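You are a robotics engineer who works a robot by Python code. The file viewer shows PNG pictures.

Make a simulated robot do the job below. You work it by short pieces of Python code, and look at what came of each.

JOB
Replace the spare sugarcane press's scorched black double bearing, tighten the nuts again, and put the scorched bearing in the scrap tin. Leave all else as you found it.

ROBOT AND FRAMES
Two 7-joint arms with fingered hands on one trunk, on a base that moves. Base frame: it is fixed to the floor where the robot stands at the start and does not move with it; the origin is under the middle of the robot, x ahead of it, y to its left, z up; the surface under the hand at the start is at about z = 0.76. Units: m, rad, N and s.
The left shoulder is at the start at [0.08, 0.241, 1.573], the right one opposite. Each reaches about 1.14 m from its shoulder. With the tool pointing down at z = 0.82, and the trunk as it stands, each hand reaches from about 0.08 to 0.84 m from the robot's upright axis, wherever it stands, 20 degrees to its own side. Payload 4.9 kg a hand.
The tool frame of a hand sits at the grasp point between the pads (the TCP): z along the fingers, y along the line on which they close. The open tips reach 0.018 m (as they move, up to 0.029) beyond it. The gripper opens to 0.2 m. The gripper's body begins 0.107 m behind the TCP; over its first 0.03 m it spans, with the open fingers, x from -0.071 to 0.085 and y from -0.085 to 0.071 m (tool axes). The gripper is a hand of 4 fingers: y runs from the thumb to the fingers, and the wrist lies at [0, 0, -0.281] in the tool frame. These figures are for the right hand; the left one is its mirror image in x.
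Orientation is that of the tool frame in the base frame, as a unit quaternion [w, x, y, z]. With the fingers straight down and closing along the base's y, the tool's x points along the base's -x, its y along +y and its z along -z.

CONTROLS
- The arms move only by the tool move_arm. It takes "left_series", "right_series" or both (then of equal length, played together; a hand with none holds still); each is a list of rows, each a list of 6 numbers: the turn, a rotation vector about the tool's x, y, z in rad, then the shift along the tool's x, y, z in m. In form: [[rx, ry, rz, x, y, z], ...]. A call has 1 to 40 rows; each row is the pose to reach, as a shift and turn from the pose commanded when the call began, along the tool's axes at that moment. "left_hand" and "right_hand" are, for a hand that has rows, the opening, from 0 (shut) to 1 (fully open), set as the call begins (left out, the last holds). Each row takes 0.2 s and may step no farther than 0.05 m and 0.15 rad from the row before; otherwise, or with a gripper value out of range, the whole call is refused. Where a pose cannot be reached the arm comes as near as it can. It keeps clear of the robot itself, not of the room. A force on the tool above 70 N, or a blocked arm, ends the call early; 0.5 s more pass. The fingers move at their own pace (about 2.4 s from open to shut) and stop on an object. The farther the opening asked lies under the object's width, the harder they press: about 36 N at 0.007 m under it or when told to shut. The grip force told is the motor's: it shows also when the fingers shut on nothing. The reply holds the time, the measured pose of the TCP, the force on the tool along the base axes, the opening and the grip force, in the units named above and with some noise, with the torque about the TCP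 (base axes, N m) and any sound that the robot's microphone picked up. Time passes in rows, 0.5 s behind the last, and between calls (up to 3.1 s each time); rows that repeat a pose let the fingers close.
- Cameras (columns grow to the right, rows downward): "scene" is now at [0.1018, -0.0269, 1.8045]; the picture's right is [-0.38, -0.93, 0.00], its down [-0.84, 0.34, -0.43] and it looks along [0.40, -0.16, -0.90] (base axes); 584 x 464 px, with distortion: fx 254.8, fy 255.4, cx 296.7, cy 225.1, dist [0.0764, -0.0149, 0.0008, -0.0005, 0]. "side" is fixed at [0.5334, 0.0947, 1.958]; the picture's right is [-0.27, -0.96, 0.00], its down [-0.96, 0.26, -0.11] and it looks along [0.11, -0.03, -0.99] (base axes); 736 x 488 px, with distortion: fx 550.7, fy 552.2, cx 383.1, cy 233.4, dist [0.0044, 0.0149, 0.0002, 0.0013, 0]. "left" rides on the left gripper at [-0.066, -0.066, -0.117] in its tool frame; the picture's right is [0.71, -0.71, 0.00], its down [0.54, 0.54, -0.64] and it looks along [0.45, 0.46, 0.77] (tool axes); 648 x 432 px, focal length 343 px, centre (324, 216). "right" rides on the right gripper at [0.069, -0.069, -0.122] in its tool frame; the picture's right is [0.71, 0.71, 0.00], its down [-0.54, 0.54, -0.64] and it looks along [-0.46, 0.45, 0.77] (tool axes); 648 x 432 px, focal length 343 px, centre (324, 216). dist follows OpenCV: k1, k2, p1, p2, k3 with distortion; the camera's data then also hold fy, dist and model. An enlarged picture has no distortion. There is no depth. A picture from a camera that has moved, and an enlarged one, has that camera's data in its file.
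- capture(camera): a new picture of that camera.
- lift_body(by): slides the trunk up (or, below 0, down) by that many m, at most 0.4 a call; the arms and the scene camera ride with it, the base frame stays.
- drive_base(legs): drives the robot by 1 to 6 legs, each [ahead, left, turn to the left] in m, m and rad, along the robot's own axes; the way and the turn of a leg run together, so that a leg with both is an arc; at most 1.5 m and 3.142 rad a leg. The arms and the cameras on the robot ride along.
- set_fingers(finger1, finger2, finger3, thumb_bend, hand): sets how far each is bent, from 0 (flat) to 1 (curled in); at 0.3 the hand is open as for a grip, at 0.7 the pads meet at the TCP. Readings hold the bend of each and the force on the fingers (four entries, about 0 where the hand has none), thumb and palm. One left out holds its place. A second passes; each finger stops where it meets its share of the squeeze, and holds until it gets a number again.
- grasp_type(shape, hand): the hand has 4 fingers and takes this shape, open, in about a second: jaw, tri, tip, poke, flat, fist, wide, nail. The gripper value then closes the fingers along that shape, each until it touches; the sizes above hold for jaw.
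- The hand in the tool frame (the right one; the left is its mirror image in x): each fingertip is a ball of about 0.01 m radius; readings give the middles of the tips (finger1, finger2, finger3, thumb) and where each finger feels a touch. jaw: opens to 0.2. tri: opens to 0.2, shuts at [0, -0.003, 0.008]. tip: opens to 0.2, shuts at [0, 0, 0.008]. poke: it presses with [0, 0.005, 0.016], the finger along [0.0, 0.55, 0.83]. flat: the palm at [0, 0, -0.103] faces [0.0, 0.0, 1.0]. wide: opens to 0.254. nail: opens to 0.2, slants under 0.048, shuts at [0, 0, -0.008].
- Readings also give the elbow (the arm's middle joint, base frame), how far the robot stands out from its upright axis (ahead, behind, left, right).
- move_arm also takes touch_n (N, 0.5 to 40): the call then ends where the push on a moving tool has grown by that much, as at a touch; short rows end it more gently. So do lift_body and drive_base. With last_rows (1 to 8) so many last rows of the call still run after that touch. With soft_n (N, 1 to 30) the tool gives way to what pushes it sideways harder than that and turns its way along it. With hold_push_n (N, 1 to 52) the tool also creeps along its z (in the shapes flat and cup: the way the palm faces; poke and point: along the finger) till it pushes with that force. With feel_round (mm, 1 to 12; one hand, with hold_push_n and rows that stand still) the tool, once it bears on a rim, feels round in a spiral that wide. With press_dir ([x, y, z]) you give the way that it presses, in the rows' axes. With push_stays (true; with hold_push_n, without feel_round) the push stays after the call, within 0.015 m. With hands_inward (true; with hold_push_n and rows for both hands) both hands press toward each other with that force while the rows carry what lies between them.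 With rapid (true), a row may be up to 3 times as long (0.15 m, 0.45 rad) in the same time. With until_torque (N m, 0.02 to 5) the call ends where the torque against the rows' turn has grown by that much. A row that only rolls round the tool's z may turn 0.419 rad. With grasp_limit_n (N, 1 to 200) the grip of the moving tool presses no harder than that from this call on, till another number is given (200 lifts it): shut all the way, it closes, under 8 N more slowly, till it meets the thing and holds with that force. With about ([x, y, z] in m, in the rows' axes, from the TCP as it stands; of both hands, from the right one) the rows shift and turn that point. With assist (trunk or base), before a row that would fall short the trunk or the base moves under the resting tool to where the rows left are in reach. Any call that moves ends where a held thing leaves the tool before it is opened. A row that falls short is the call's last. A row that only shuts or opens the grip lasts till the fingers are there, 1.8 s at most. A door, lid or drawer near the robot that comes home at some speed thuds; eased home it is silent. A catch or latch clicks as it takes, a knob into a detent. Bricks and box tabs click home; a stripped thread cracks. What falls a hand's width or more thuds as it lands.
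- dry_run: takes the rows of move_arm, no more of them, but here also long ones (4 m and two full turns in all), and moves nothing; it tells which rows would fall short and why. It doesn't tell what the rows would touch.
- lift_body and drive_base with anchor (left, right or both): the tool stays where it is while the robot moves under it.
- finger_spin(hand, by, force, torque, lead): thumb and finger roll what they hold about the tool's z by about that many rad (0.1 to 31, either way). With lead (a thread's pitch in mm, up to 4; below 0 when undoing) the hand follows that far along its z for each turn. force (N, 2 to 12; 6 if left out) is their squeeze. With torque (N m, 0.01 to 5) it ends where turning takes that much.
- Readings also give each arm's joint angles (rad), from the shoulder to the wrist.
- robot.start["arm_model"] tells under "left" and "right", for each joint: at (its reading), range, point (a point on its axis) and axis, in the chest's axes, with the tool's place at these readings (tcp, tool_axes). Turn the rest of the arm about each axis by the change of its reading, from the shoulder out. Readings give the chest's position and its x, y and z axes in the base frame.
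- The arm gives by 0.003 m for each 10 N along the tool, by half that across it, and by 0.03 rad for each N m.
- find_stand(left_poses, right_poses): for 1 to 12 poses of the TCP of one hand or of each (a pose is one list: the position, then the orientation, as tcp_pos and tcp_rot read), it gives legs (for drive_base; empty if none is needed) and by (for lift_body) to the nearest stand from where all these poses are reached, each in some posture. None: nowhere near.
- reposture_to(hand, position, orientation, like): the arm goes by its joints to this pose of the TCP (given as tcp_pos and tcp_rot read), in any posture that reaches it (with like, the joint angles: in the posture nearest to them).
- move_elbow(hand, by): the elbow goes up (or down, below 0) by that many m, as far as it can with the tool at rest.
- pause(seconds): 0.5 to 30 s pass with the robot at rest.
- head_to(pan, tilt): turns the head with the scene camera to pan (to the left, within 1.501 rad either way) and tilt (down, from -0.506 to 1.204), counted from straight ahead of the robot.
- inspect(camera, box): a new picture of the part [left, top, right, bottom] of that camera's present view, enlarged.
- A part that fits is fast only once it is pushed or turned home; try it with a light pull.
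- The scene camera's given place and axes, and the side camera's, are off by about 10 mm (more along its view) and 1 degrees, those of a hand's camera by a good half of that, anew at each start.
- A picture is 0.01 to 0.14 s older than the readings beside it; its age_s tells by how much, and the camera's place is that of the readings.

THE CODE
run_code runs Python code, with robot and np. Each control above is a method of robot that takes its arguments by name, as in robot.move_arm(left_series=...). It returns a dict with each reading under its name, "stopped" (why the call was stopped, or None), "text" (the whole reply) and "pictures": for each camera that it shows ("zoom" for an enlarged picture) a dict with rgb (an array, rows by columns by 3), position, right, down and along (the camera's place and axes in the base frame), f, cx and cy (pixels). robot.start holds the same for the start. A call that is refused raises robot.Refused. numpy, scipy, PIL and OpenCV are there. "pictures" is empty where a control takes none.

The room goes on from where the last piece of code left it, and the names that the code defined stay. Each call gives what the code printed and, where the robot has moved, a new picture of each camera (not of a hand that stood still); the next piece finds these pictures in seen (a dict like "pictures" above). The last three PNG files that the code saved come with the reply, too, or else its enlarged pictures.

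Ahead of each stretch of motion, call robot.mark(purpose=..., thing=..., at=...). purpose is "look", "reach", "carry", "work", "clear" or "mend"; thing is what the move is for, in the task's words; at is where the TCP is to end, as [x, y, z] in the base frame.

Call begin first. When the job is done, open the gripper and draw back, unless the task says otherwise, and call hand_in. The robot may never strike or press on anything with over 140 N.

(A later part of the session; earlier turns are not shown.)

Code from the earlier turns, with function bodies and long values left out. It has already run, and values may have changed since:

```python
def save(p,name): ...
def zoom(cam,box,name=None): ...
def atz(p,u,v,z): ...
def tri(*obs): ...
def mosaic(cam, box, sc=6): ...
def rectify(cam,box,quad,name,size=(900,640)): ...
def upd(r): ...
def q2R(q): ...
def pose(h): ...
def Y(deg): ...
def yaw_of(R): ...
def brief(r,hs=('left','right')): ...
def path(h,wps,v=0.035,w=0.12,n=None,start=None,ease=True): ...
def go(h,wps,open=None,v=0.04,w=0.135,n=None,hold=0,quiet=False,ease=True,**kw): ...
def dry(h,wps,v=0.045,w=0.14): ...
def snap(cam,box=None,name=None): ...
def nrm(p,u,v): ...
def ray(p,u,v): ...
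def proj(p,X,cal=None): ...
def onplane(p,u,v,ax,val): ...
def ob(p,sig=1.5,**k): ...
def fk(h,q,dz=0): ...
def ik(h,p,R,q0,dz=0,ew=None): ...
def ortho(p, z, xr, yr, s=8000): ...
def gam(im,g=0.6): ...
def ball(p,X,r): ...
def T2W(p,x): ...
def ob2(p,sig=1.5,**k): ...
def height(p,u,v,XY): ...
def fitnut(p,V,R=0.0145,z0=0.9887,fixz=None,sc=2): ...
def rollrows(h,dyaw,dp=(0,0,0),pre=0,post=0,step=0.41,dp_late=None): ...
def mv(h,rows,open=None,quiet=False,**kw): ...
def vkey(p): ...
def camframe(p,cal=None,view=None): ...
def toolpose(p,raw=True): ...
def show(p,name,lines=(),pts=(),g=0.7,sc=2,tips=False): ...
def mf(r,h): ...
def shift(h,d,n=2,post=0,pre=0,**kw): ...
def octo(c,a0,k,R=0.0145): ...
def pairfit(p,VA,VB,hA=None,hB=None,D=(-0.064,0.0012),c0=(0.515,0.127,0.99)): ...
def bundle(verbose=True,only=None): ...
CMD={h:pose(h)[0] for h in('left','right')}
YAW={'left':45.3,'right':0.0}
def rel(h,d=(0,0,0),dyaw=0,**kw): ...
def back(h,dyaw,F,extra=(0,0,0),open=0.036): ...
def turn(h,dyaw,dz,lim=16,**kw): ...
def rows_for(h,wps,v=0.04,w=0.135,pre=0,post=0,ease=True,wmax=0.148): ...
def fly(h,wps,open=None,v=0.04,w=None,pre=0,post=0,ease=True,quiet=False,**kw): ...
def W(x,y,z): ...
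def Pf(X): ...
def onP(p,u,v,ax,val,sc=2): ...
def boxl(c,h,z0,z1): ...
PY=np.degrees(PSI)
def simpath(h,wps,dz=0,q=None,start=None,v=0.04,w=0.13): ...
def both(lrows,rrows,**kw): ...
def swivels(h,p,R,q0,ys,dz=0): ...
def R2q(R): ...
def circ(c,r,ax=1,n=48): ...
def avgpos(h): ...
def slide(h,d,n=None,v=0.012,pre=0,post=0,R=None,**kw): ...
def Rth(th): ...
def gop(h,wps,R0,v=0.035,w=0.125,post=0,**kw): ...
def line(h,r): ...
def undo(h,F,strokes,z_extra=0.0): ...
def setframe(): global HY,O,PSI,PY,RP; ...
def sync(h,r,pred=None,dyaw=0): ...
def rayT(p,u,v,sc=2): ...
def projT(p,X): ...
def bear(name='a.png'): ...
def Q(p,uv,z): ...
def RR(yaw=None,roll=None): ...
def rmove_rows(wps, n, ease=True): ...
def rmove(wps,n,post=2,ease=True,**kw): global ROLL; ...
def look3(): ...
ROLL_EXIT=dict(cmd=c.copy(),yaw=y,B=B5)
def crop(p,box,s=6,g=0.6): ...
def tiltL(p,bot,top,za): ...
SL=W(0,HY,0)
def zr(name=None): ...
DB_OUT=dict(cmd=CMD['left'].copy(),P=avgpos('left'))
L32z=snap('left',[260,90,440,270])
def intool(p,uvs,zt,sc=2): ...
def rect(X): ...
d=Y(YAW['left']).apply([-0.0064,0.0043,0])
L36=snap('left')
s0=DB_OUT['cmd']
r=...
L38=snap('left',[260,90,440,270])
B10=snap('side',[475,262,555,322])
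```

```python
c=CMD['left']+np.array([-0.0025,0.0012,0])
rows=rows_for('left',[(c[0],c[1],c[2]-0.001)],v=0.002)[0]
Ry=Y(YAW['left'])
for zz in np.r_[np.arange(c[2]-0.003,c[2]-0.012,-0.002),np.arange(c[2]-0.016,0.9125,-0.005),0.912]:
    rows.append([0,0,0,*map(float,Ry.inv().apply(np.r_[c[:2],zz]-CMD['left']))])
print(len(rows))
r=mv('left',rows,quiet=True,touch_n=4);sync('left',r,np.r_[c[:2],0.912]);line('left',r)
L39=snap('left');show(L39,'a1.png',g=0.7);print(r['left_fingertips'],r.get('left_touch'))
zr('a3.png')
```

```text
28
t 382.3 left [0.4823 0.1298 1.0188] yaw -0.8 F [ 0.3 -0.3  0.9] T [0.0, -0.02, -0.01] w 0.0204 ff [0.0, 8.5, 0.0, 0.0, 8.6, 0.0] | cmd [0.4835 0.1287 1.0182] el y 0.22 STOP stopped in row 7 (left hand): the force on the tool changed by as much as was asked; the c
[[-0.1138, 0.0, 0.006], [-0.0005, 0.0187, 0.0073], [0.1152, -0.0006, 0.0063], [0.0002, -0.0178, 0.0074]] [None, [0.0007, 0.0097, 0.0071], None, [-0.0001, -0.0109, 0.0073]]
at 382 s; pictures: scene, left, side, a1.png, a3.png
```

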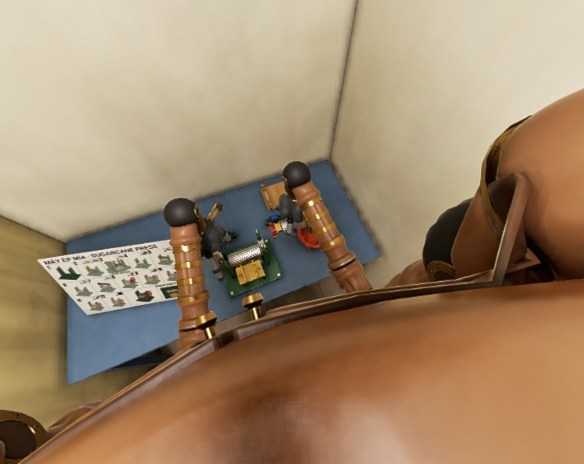

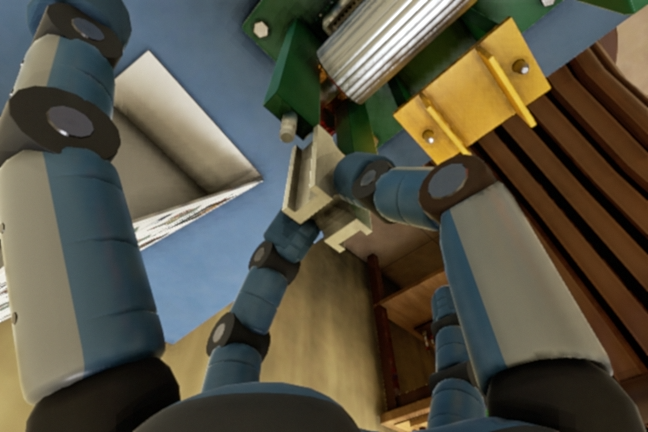

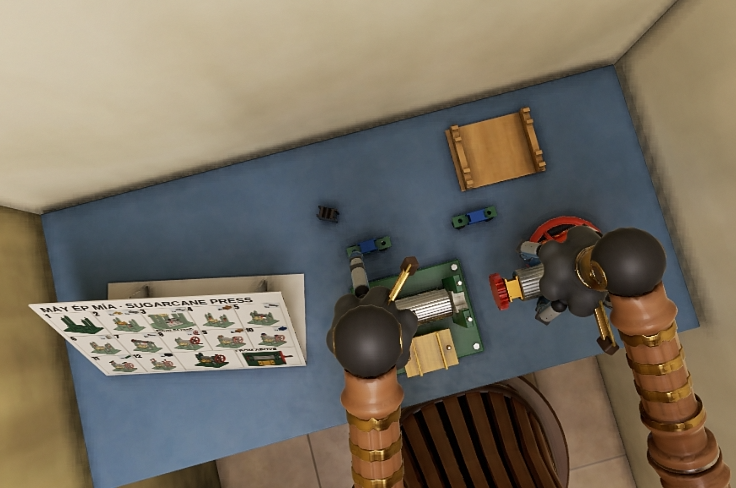

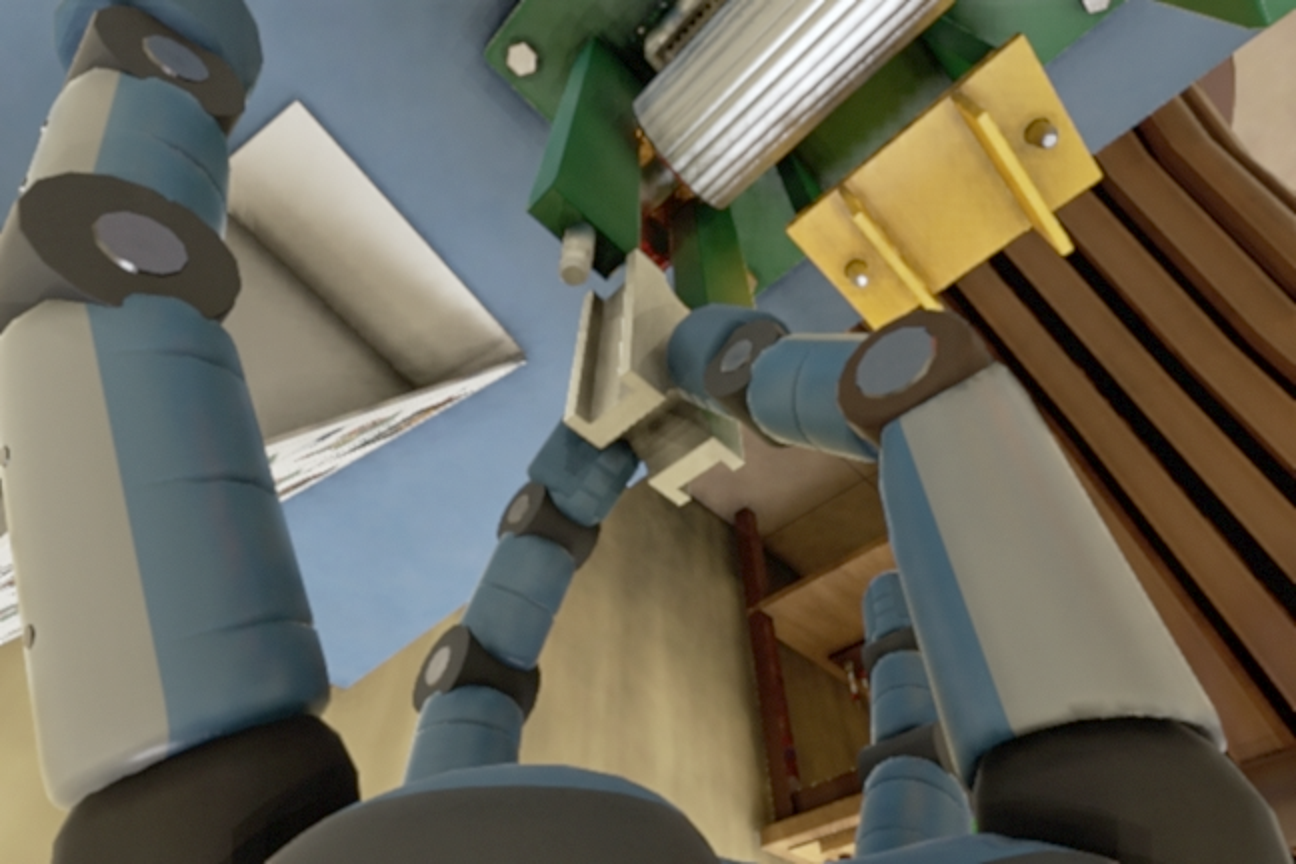

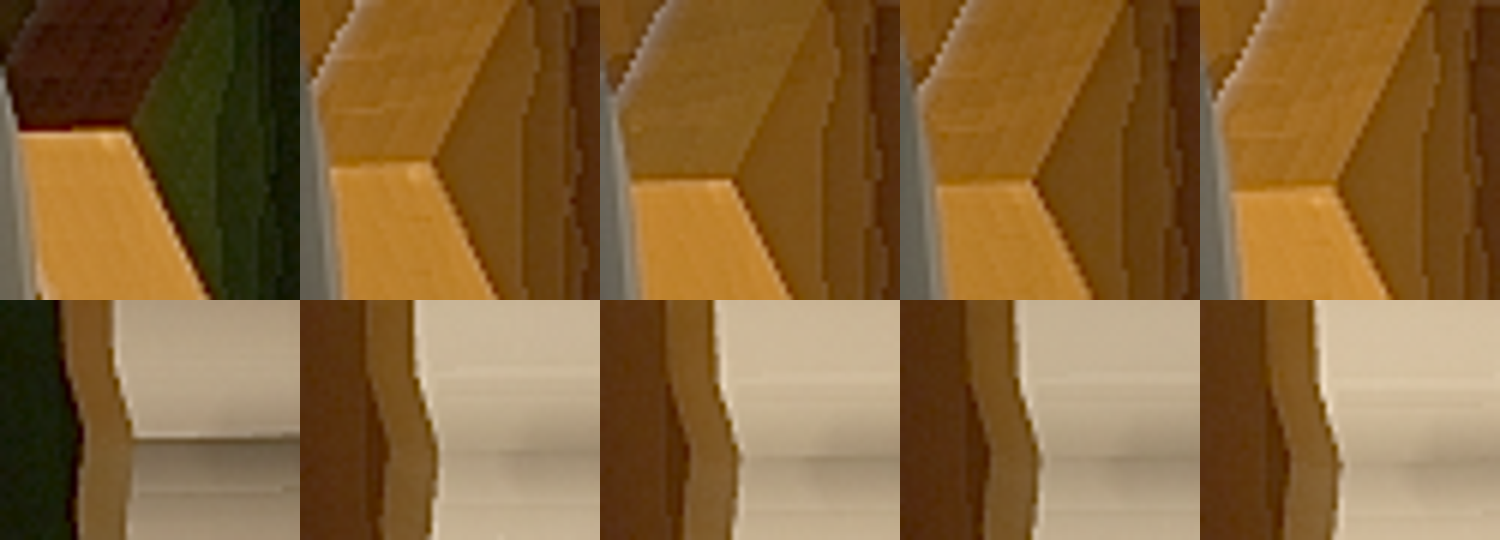

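```python
L40=snap('left',[260,90,440,270]);show(L40,'a1.png',g=0.7)
print([avgpos('left') for _ in range(3)],CMD['left'])
```

```text
[array([0.4835, 0.1287, 1.0182]), array([0.4835, 0.1287, 1.0182]), array([0.4835, 0.1287, 1.0182])] [0.4835 0.1287 1.0182]
at 382 s; pictures: a1.png
```

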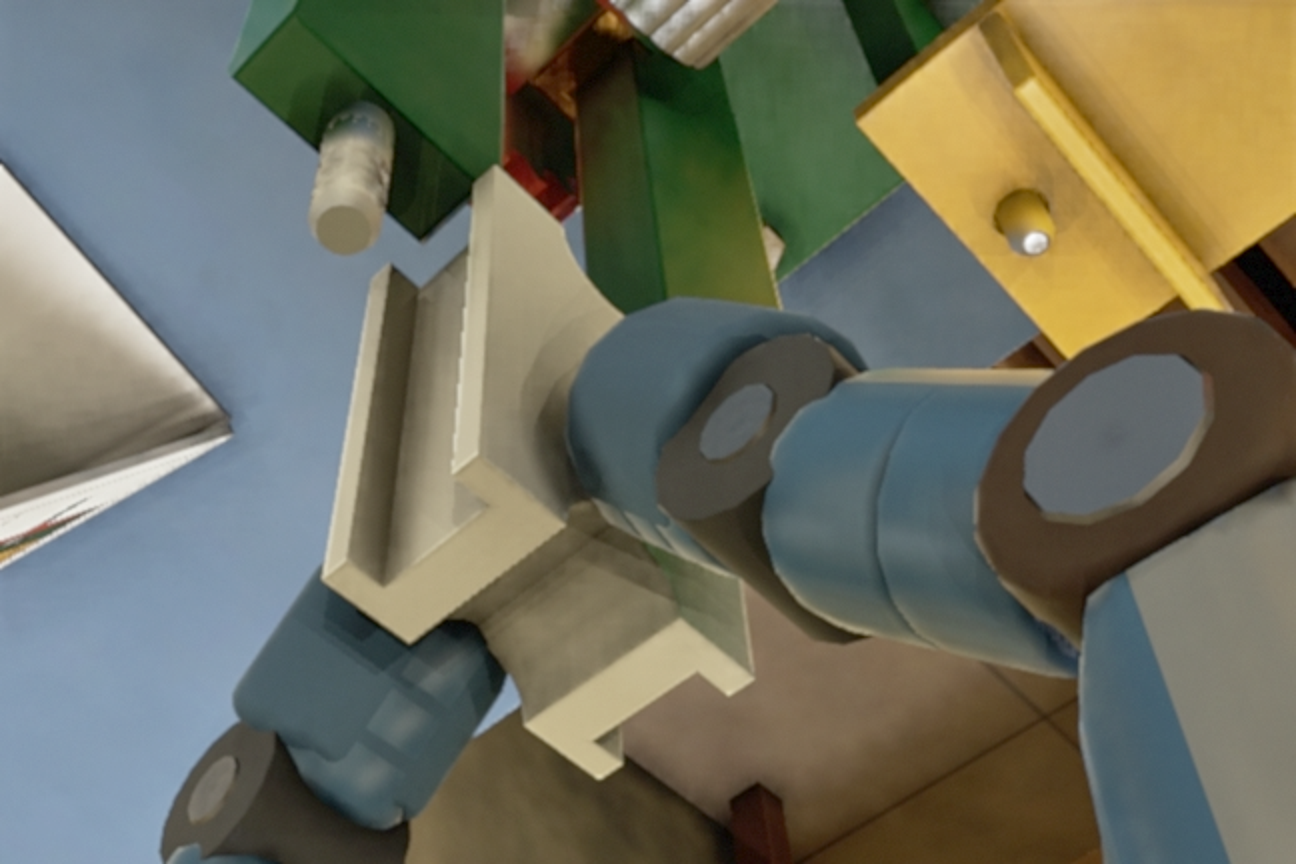

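```python
p=L40;zT=1.0187
print('stud',(intool(p,[(345,230)],zT-.991)*1000).round(1),'post',(intool(p,[(232,75),(422,241)],zT-.969)*1000).round(1).tolist(),'pin',(intool(p,[(1035,242)],zT-.905)*1000).round(1))
```

```text
stud [[-32.4  -2.7  27.7]] post [[-47.6, 1.9, 49.7], [-18.5, 1.8, 49.7]] pin [[ 73.1 -42.5 113.7]]
at 382 s; pictures: none, as the robot has not moved
```

```python
c=CMD['left']+np.array([0.0014,-0.0021,0.0006])
Ry=Y(YAW['left']);rows=[]
for zz in np.r_[c[2],c[2],np.arange(c[2]-0.0015,c[2]-0.008,-0.002),np.arange(c[2]-0.012,0.9125,-0.005),0.912]:
    rows.append([0,0,0,*map(float,Ry.inv().apply(np.r_[c[:2],zz]-CMD['left']))])
print(len(rows))
r=mv('left',rows,quiet=True,touch_n=4.5);sync('left',r,np.r_[c[:2],0.912]);line('left',r)
L39=snap('left');show(L39,'a1.png',g=0.7);print(r['left_fingertips'],r.get('left_touch'))
L41=snap('left',[260,90,440,270]);show(L41,'a2.png',g=0.7)
```

```text
26
t 388.1 left [0.4845 0.1257 0.9163] yaw -0.7 F [0.3 0.3 1.5] T [0.01, 0.03, -0.01] w 0.0206 ff [0.0, 8.7, 0.0, 0.0, 8.8, 0.0] | cmd [0.4849 0.1253 0.9159] el y 0.21 STOP stopped in row 26 (left hand): the force on the tool changed by as much as was asked; the 
[[-0.1138, 0.0, 0.006], [0.0004, 0.0179, 0.0065], [0.1152, -0.0006, 0.0063], [0.0002, -0.0178, 0.0074]] [None, [-0.0002, 0.0114, 0.0076], None, [0.0001, -0.0116, 0.0076]]
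at 388 s; pictures: scene, left, side, a1.png, a2.png
```

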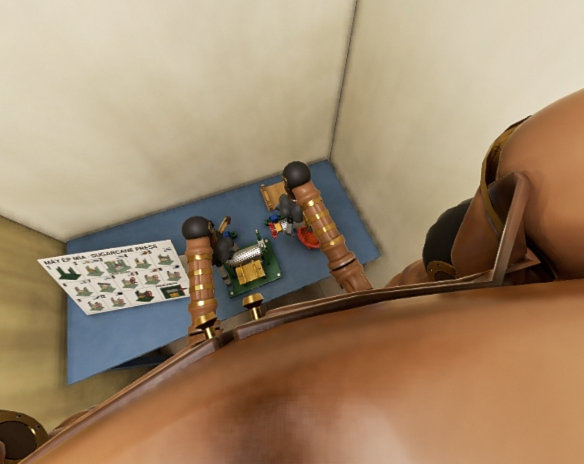

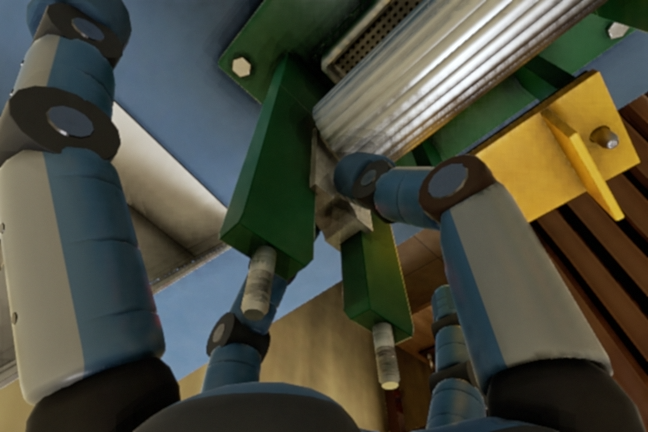

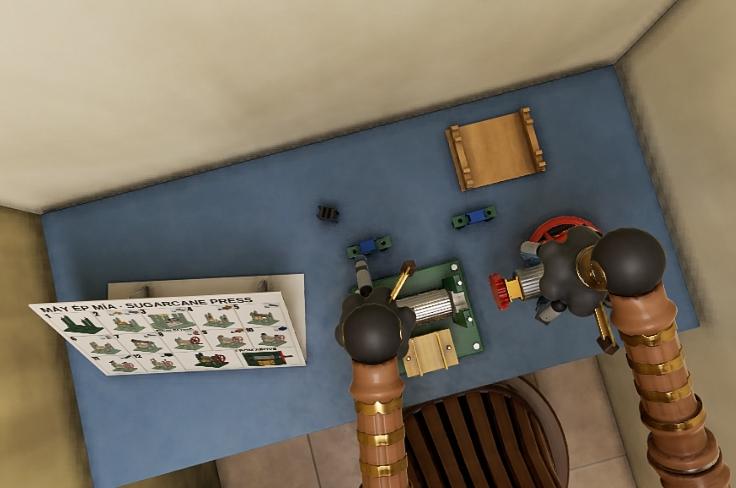

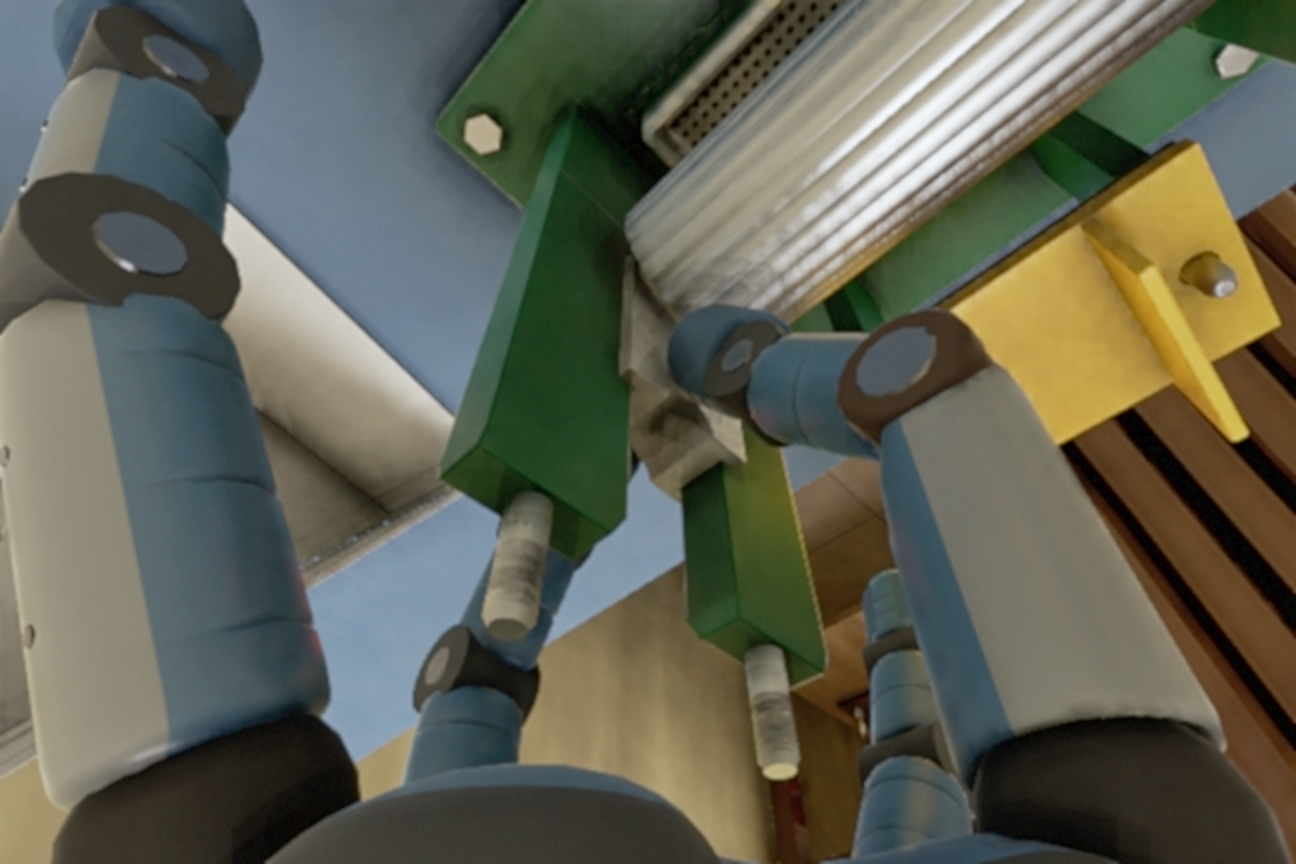

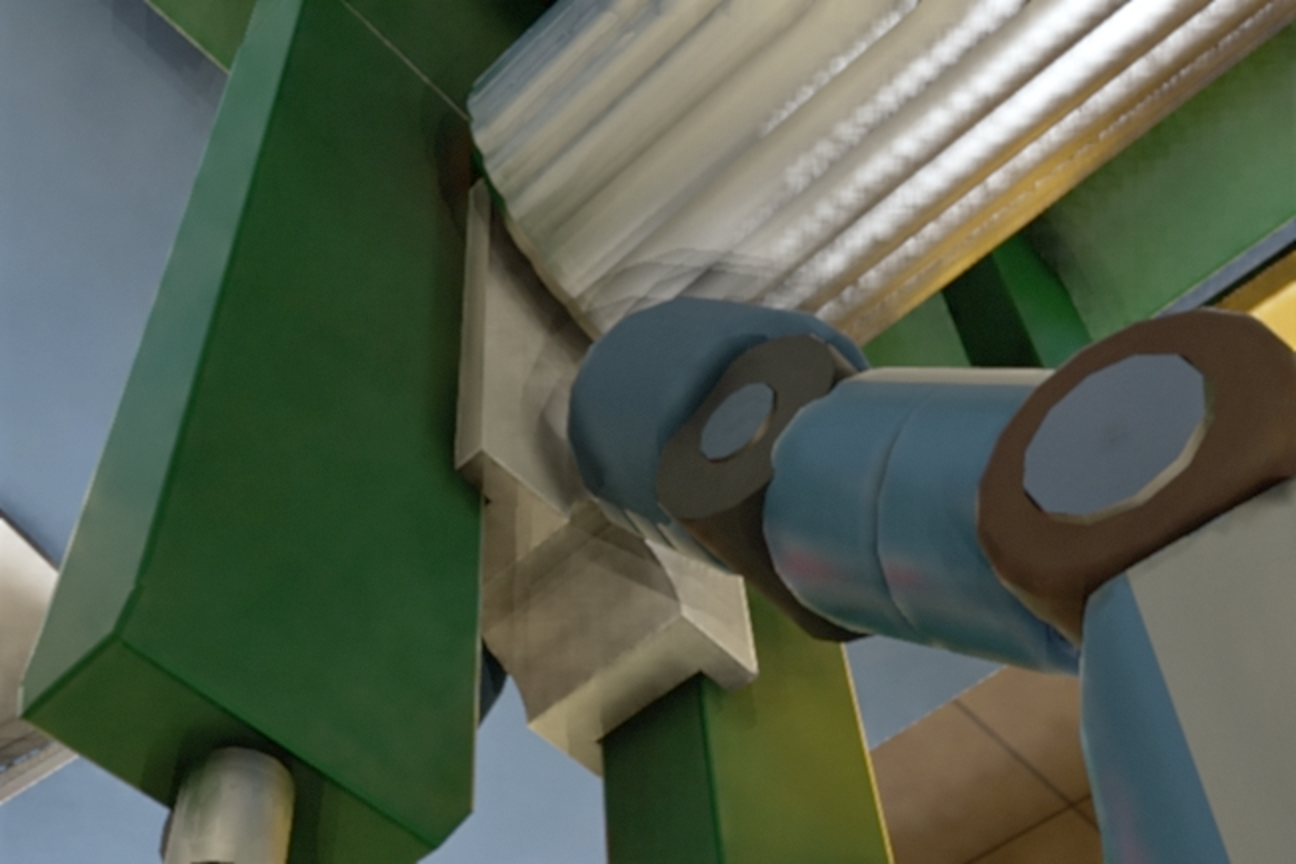

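```python
robot.mark(purpose='carry',thing='upper roller with its top bearings',at=[0.483,0.0463,0.926])
c=CMD['left'].copy();y=YAW['right']
lr,XL=rows_for('left',[(c[0],c[1],0.98),(c[0]+0.03,c[1]+0.003,1.018),(0.59,0.145,1.022),(0.705,0.17,1.015)],v=0.026,pre=2)
e=ROLL_EXIT['cmd']
rr,XR=rmove_rows([np.r_[0.4807,-0.155,1.019,y,1.5],np.r_[e[0]-0.0008,e[1]-0.015,1.021,y,1.8],np.r_[e[0]-0.0006,e[1],1.012,y,1.8],np.r_[e[0]-0.0006,e[1],0.984,y,1.8]],24)
rr=[[0.]*6]*4+rr+[rr[-1]]*2
print(len(lr),len(rr))
RyL=Y(YAW['left']);R0=RR()
for i in range(0,len(rr),3):
    a=CMD['left']+RyL.apply(lr[min(i,len(lr)-1)][3:]);b=CMD['right']+R0.apply(rr[i][3:]);print(i,a,b,np.linalg.norm((a-b)[:2]).round(3))
```

```text
15 30
0 [0.4849 0.1253 0.9159] [ 0.4803 -0.19    1.008 ] 0.315
3 [0.4849 0.1253 0.9574] [ 0.4803 -0.19    1.008 ] 0.315
6 [0.5176 0.1287 1.0184] [ 0.4804 -0.1792  1.0124] 0.31
9 [0.593  0.1457 1.022 ] [ 0.4807 -0.1501  1.0191] 0.316
12 [0.6677 0.1619 1.0189] [ 0.4811 -0.1069  1.02  ] 0.327
15 [0.705 0.17  1.015] [ 0.4815 -0.056   1.0206] 0.318
18 [0.705 0.17  1.015] [ 0.4818 -0.0061  1.0209] 0.284
21 [0.705 0.17  1.015] [0.4822 0.0349 1.0205] 0.261
24 [0.705 0.17  1.015] [0.4824 0.0463 0.9977] 0.255
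27 [0.705 0.17  1.015] [0.4824 0.0463 0.984 ] 0.255
at 388 s; pictures: none, as the robot has not moved
```

```python
rr=rr[3:]
r=both(lr,rr,left_hand=0.04/0.2)
if not r['stopped']: CMD['right']=XR[:3].copy();YAW['right']=XR[3];ROLL=XR[4]
sync('left',r,XL[:3],XL[3]-YAW['left']);line('left',r);line('right',r)
B11=look3()
```

```text
t 395.6 left [0.7041 0.1711 1.016 ] yaw -0.7 F [-0.  -0.   0.1] T [0.01, -0.01, -0.02] w 0.0391 ff [0.1, 0.0, 0.0, 0.1, 0.0, 0.0] | cmd [0.7046 0.1702 1.0151] el y 0.29 
t 395.6 right [0.4823 0.0462 0.9851] yaw -47.2 F [  0.2  -0.  -15. ] T [-0.06, 0.01, 0.01] w 0.0746 ff [33.7, 33.0, 33.6, 0.1, 32.0, 0.0] | cmd [0.4824 0.0463 0.984 ] el y -0.20
at 396 s; pictures: scene, right, left, side, a1.png, a2.png, b.png
```

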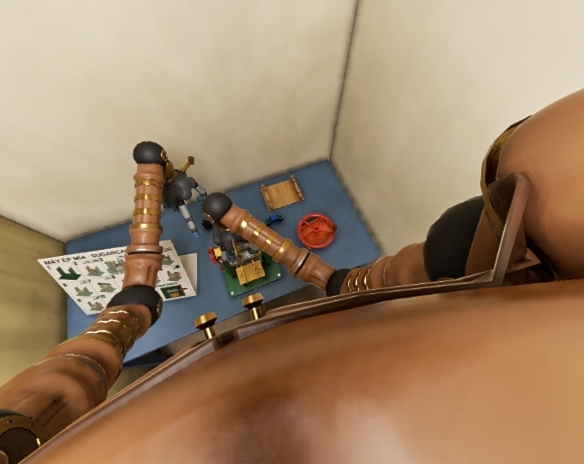

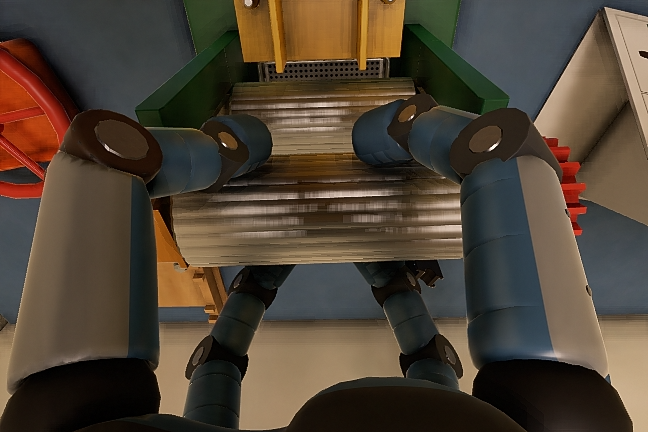

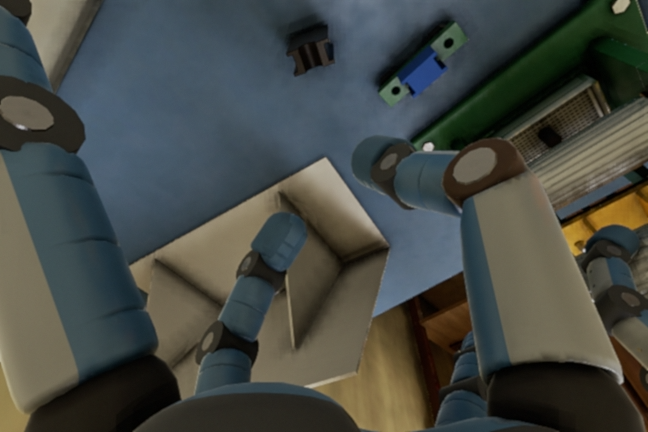

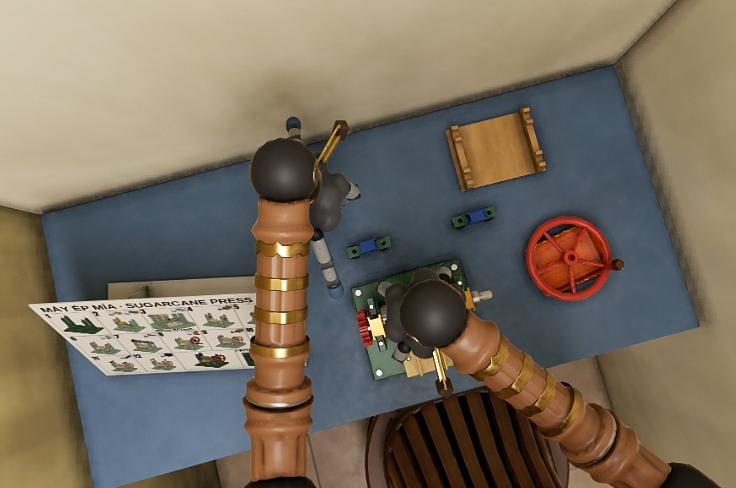

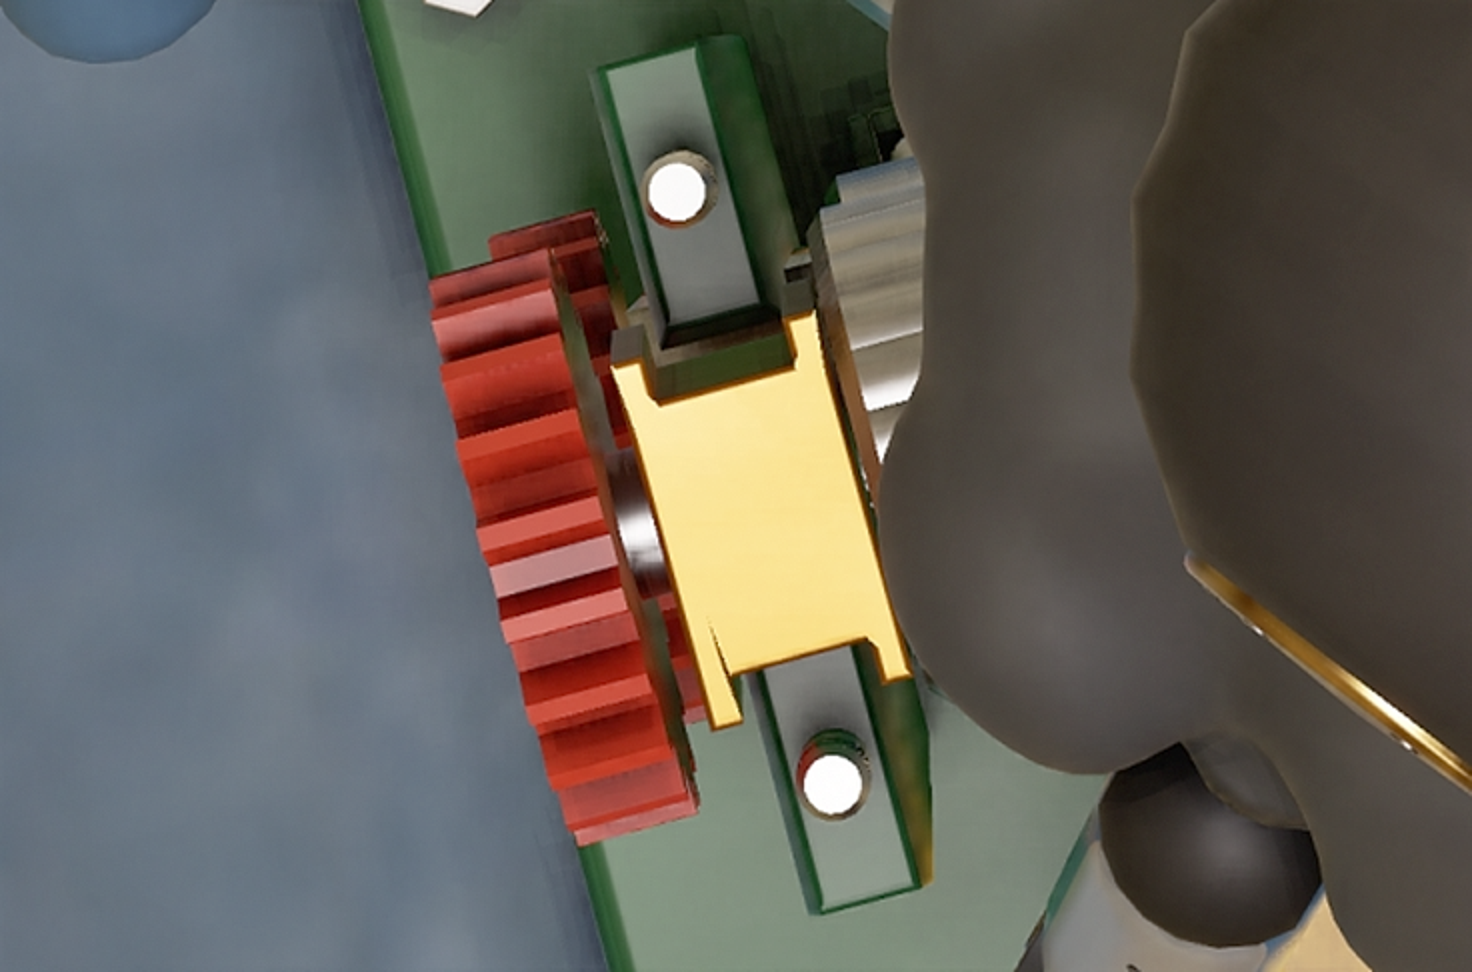

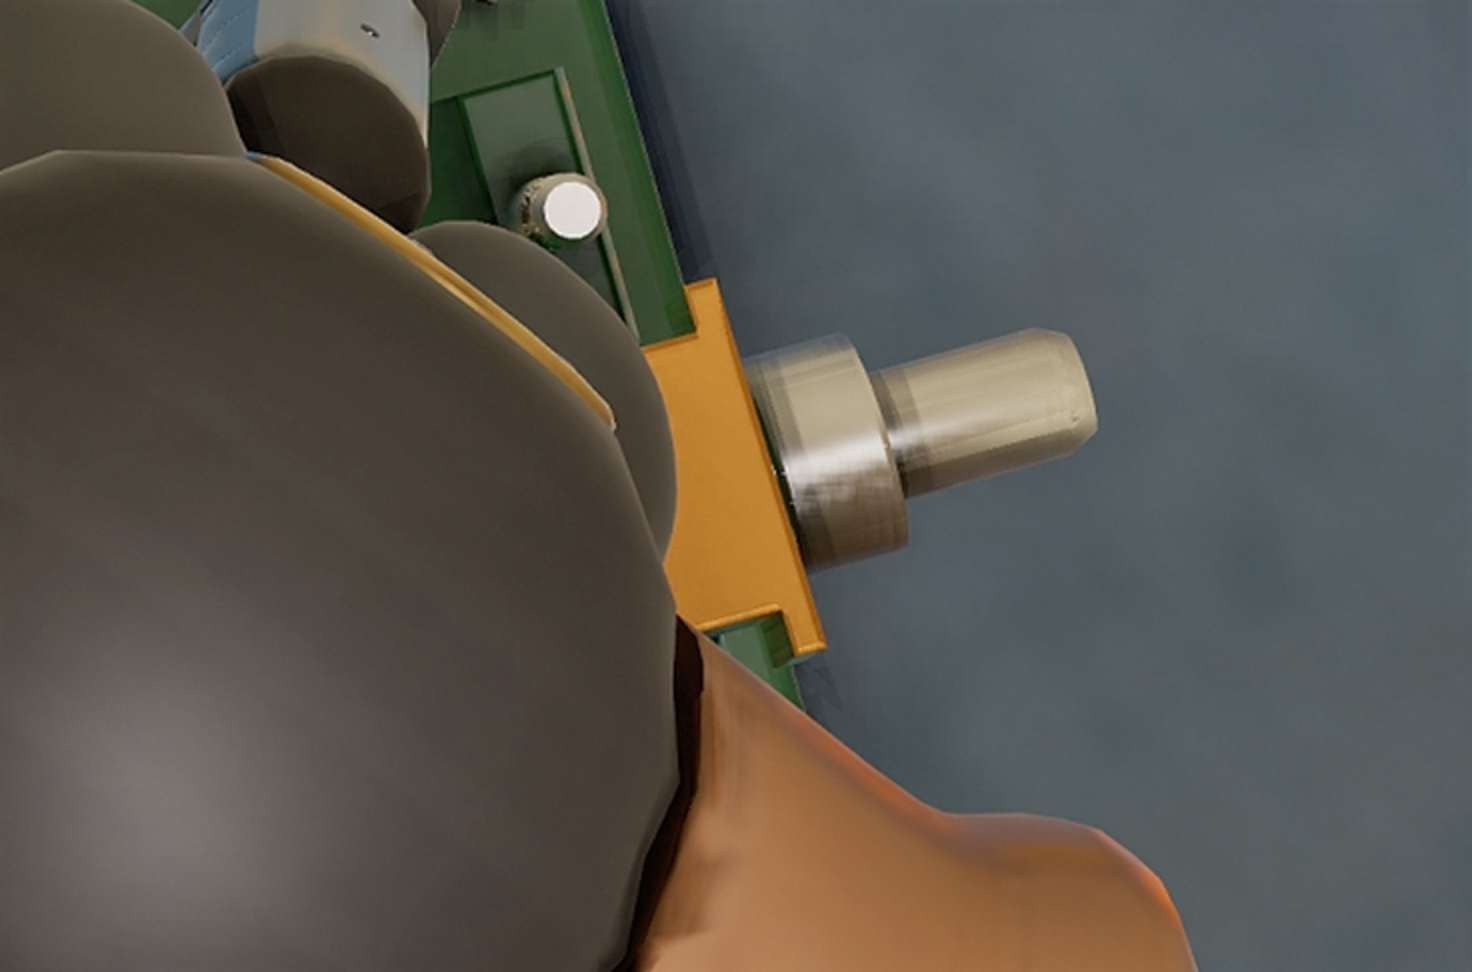

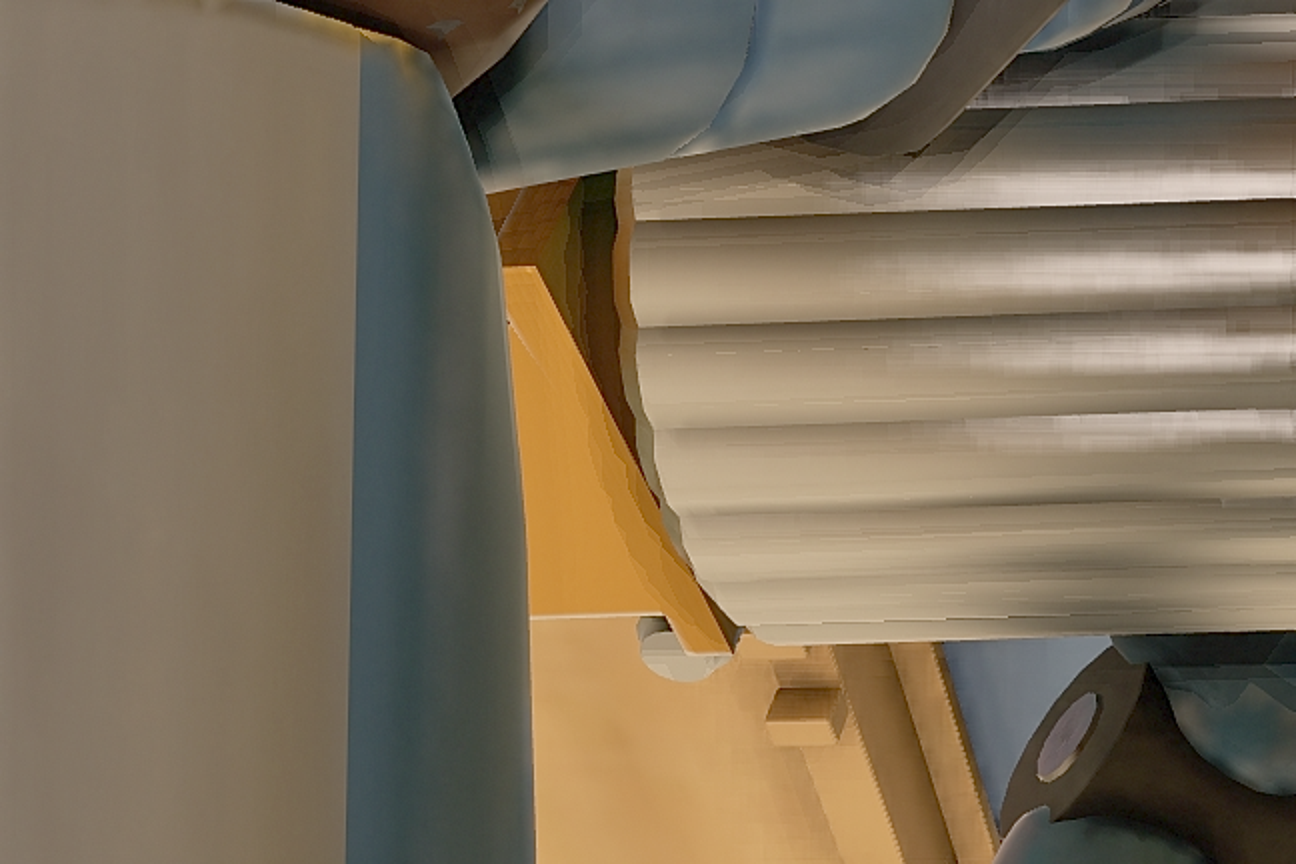

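```python
a,b,_=B11;za=0.982
print('L tilt',tiltL(a,[(613,332),(812,278)],[(611,367),(816,313)],za))
print('L ears',np.mean([Q(a,u,za+.021) for u in [(611,367),(816,313),(712,729),(910,678)]],0).round(1),'gear',np.mean([Q(a,u,za) for u in [(429,281),(578,846),(552,247),(698,813)]],0).round(1))
print('R ears',np.mean([Q(b,u,za+.021) for u in [(716,278),(826,649)]],0).round(1),'collar',np.mean([Q(b,u,za) for u in [(845,334),(908,545)]],0).round(1))
```

```text
L tilt (np.float64(-8.2), array([-3. ,  0.1, 21. ]))
L ears [  -3.3   78.4 1003. ] gear [ -1.4 100.1 982. ]
R ears [   1.3  -89.9 1003. ] collar [  -0.1 -104.5  982. ]
at 396 s; pictures: none, as the robot has not moved
```

```python
c=CMD['right'].copy();y=YAW['right']-0.2;c[0]+=0.0006;c[1]+=0.0002
r=rmove([np.r_[c[:2],0.979,y,2.6],np.r_[c[:2],0.962,y,2.6],np.r_[c[:2],0.945,y,0.5]],16,ease=False,post=1,touch_n=4)
B12=look3()
```

```text
t 399.5 P [0.4832 0.0453 0.9447] cmd [0.483  0.0465 0.945 ] F [  0.3   0.4 -15.4] T [-0.1, -0.04, -0.02] el [0.1496, -0.2023, 1.1944] None
at 400 s; pictures: scene, right, side, a1.png, a2.png, b.png
```

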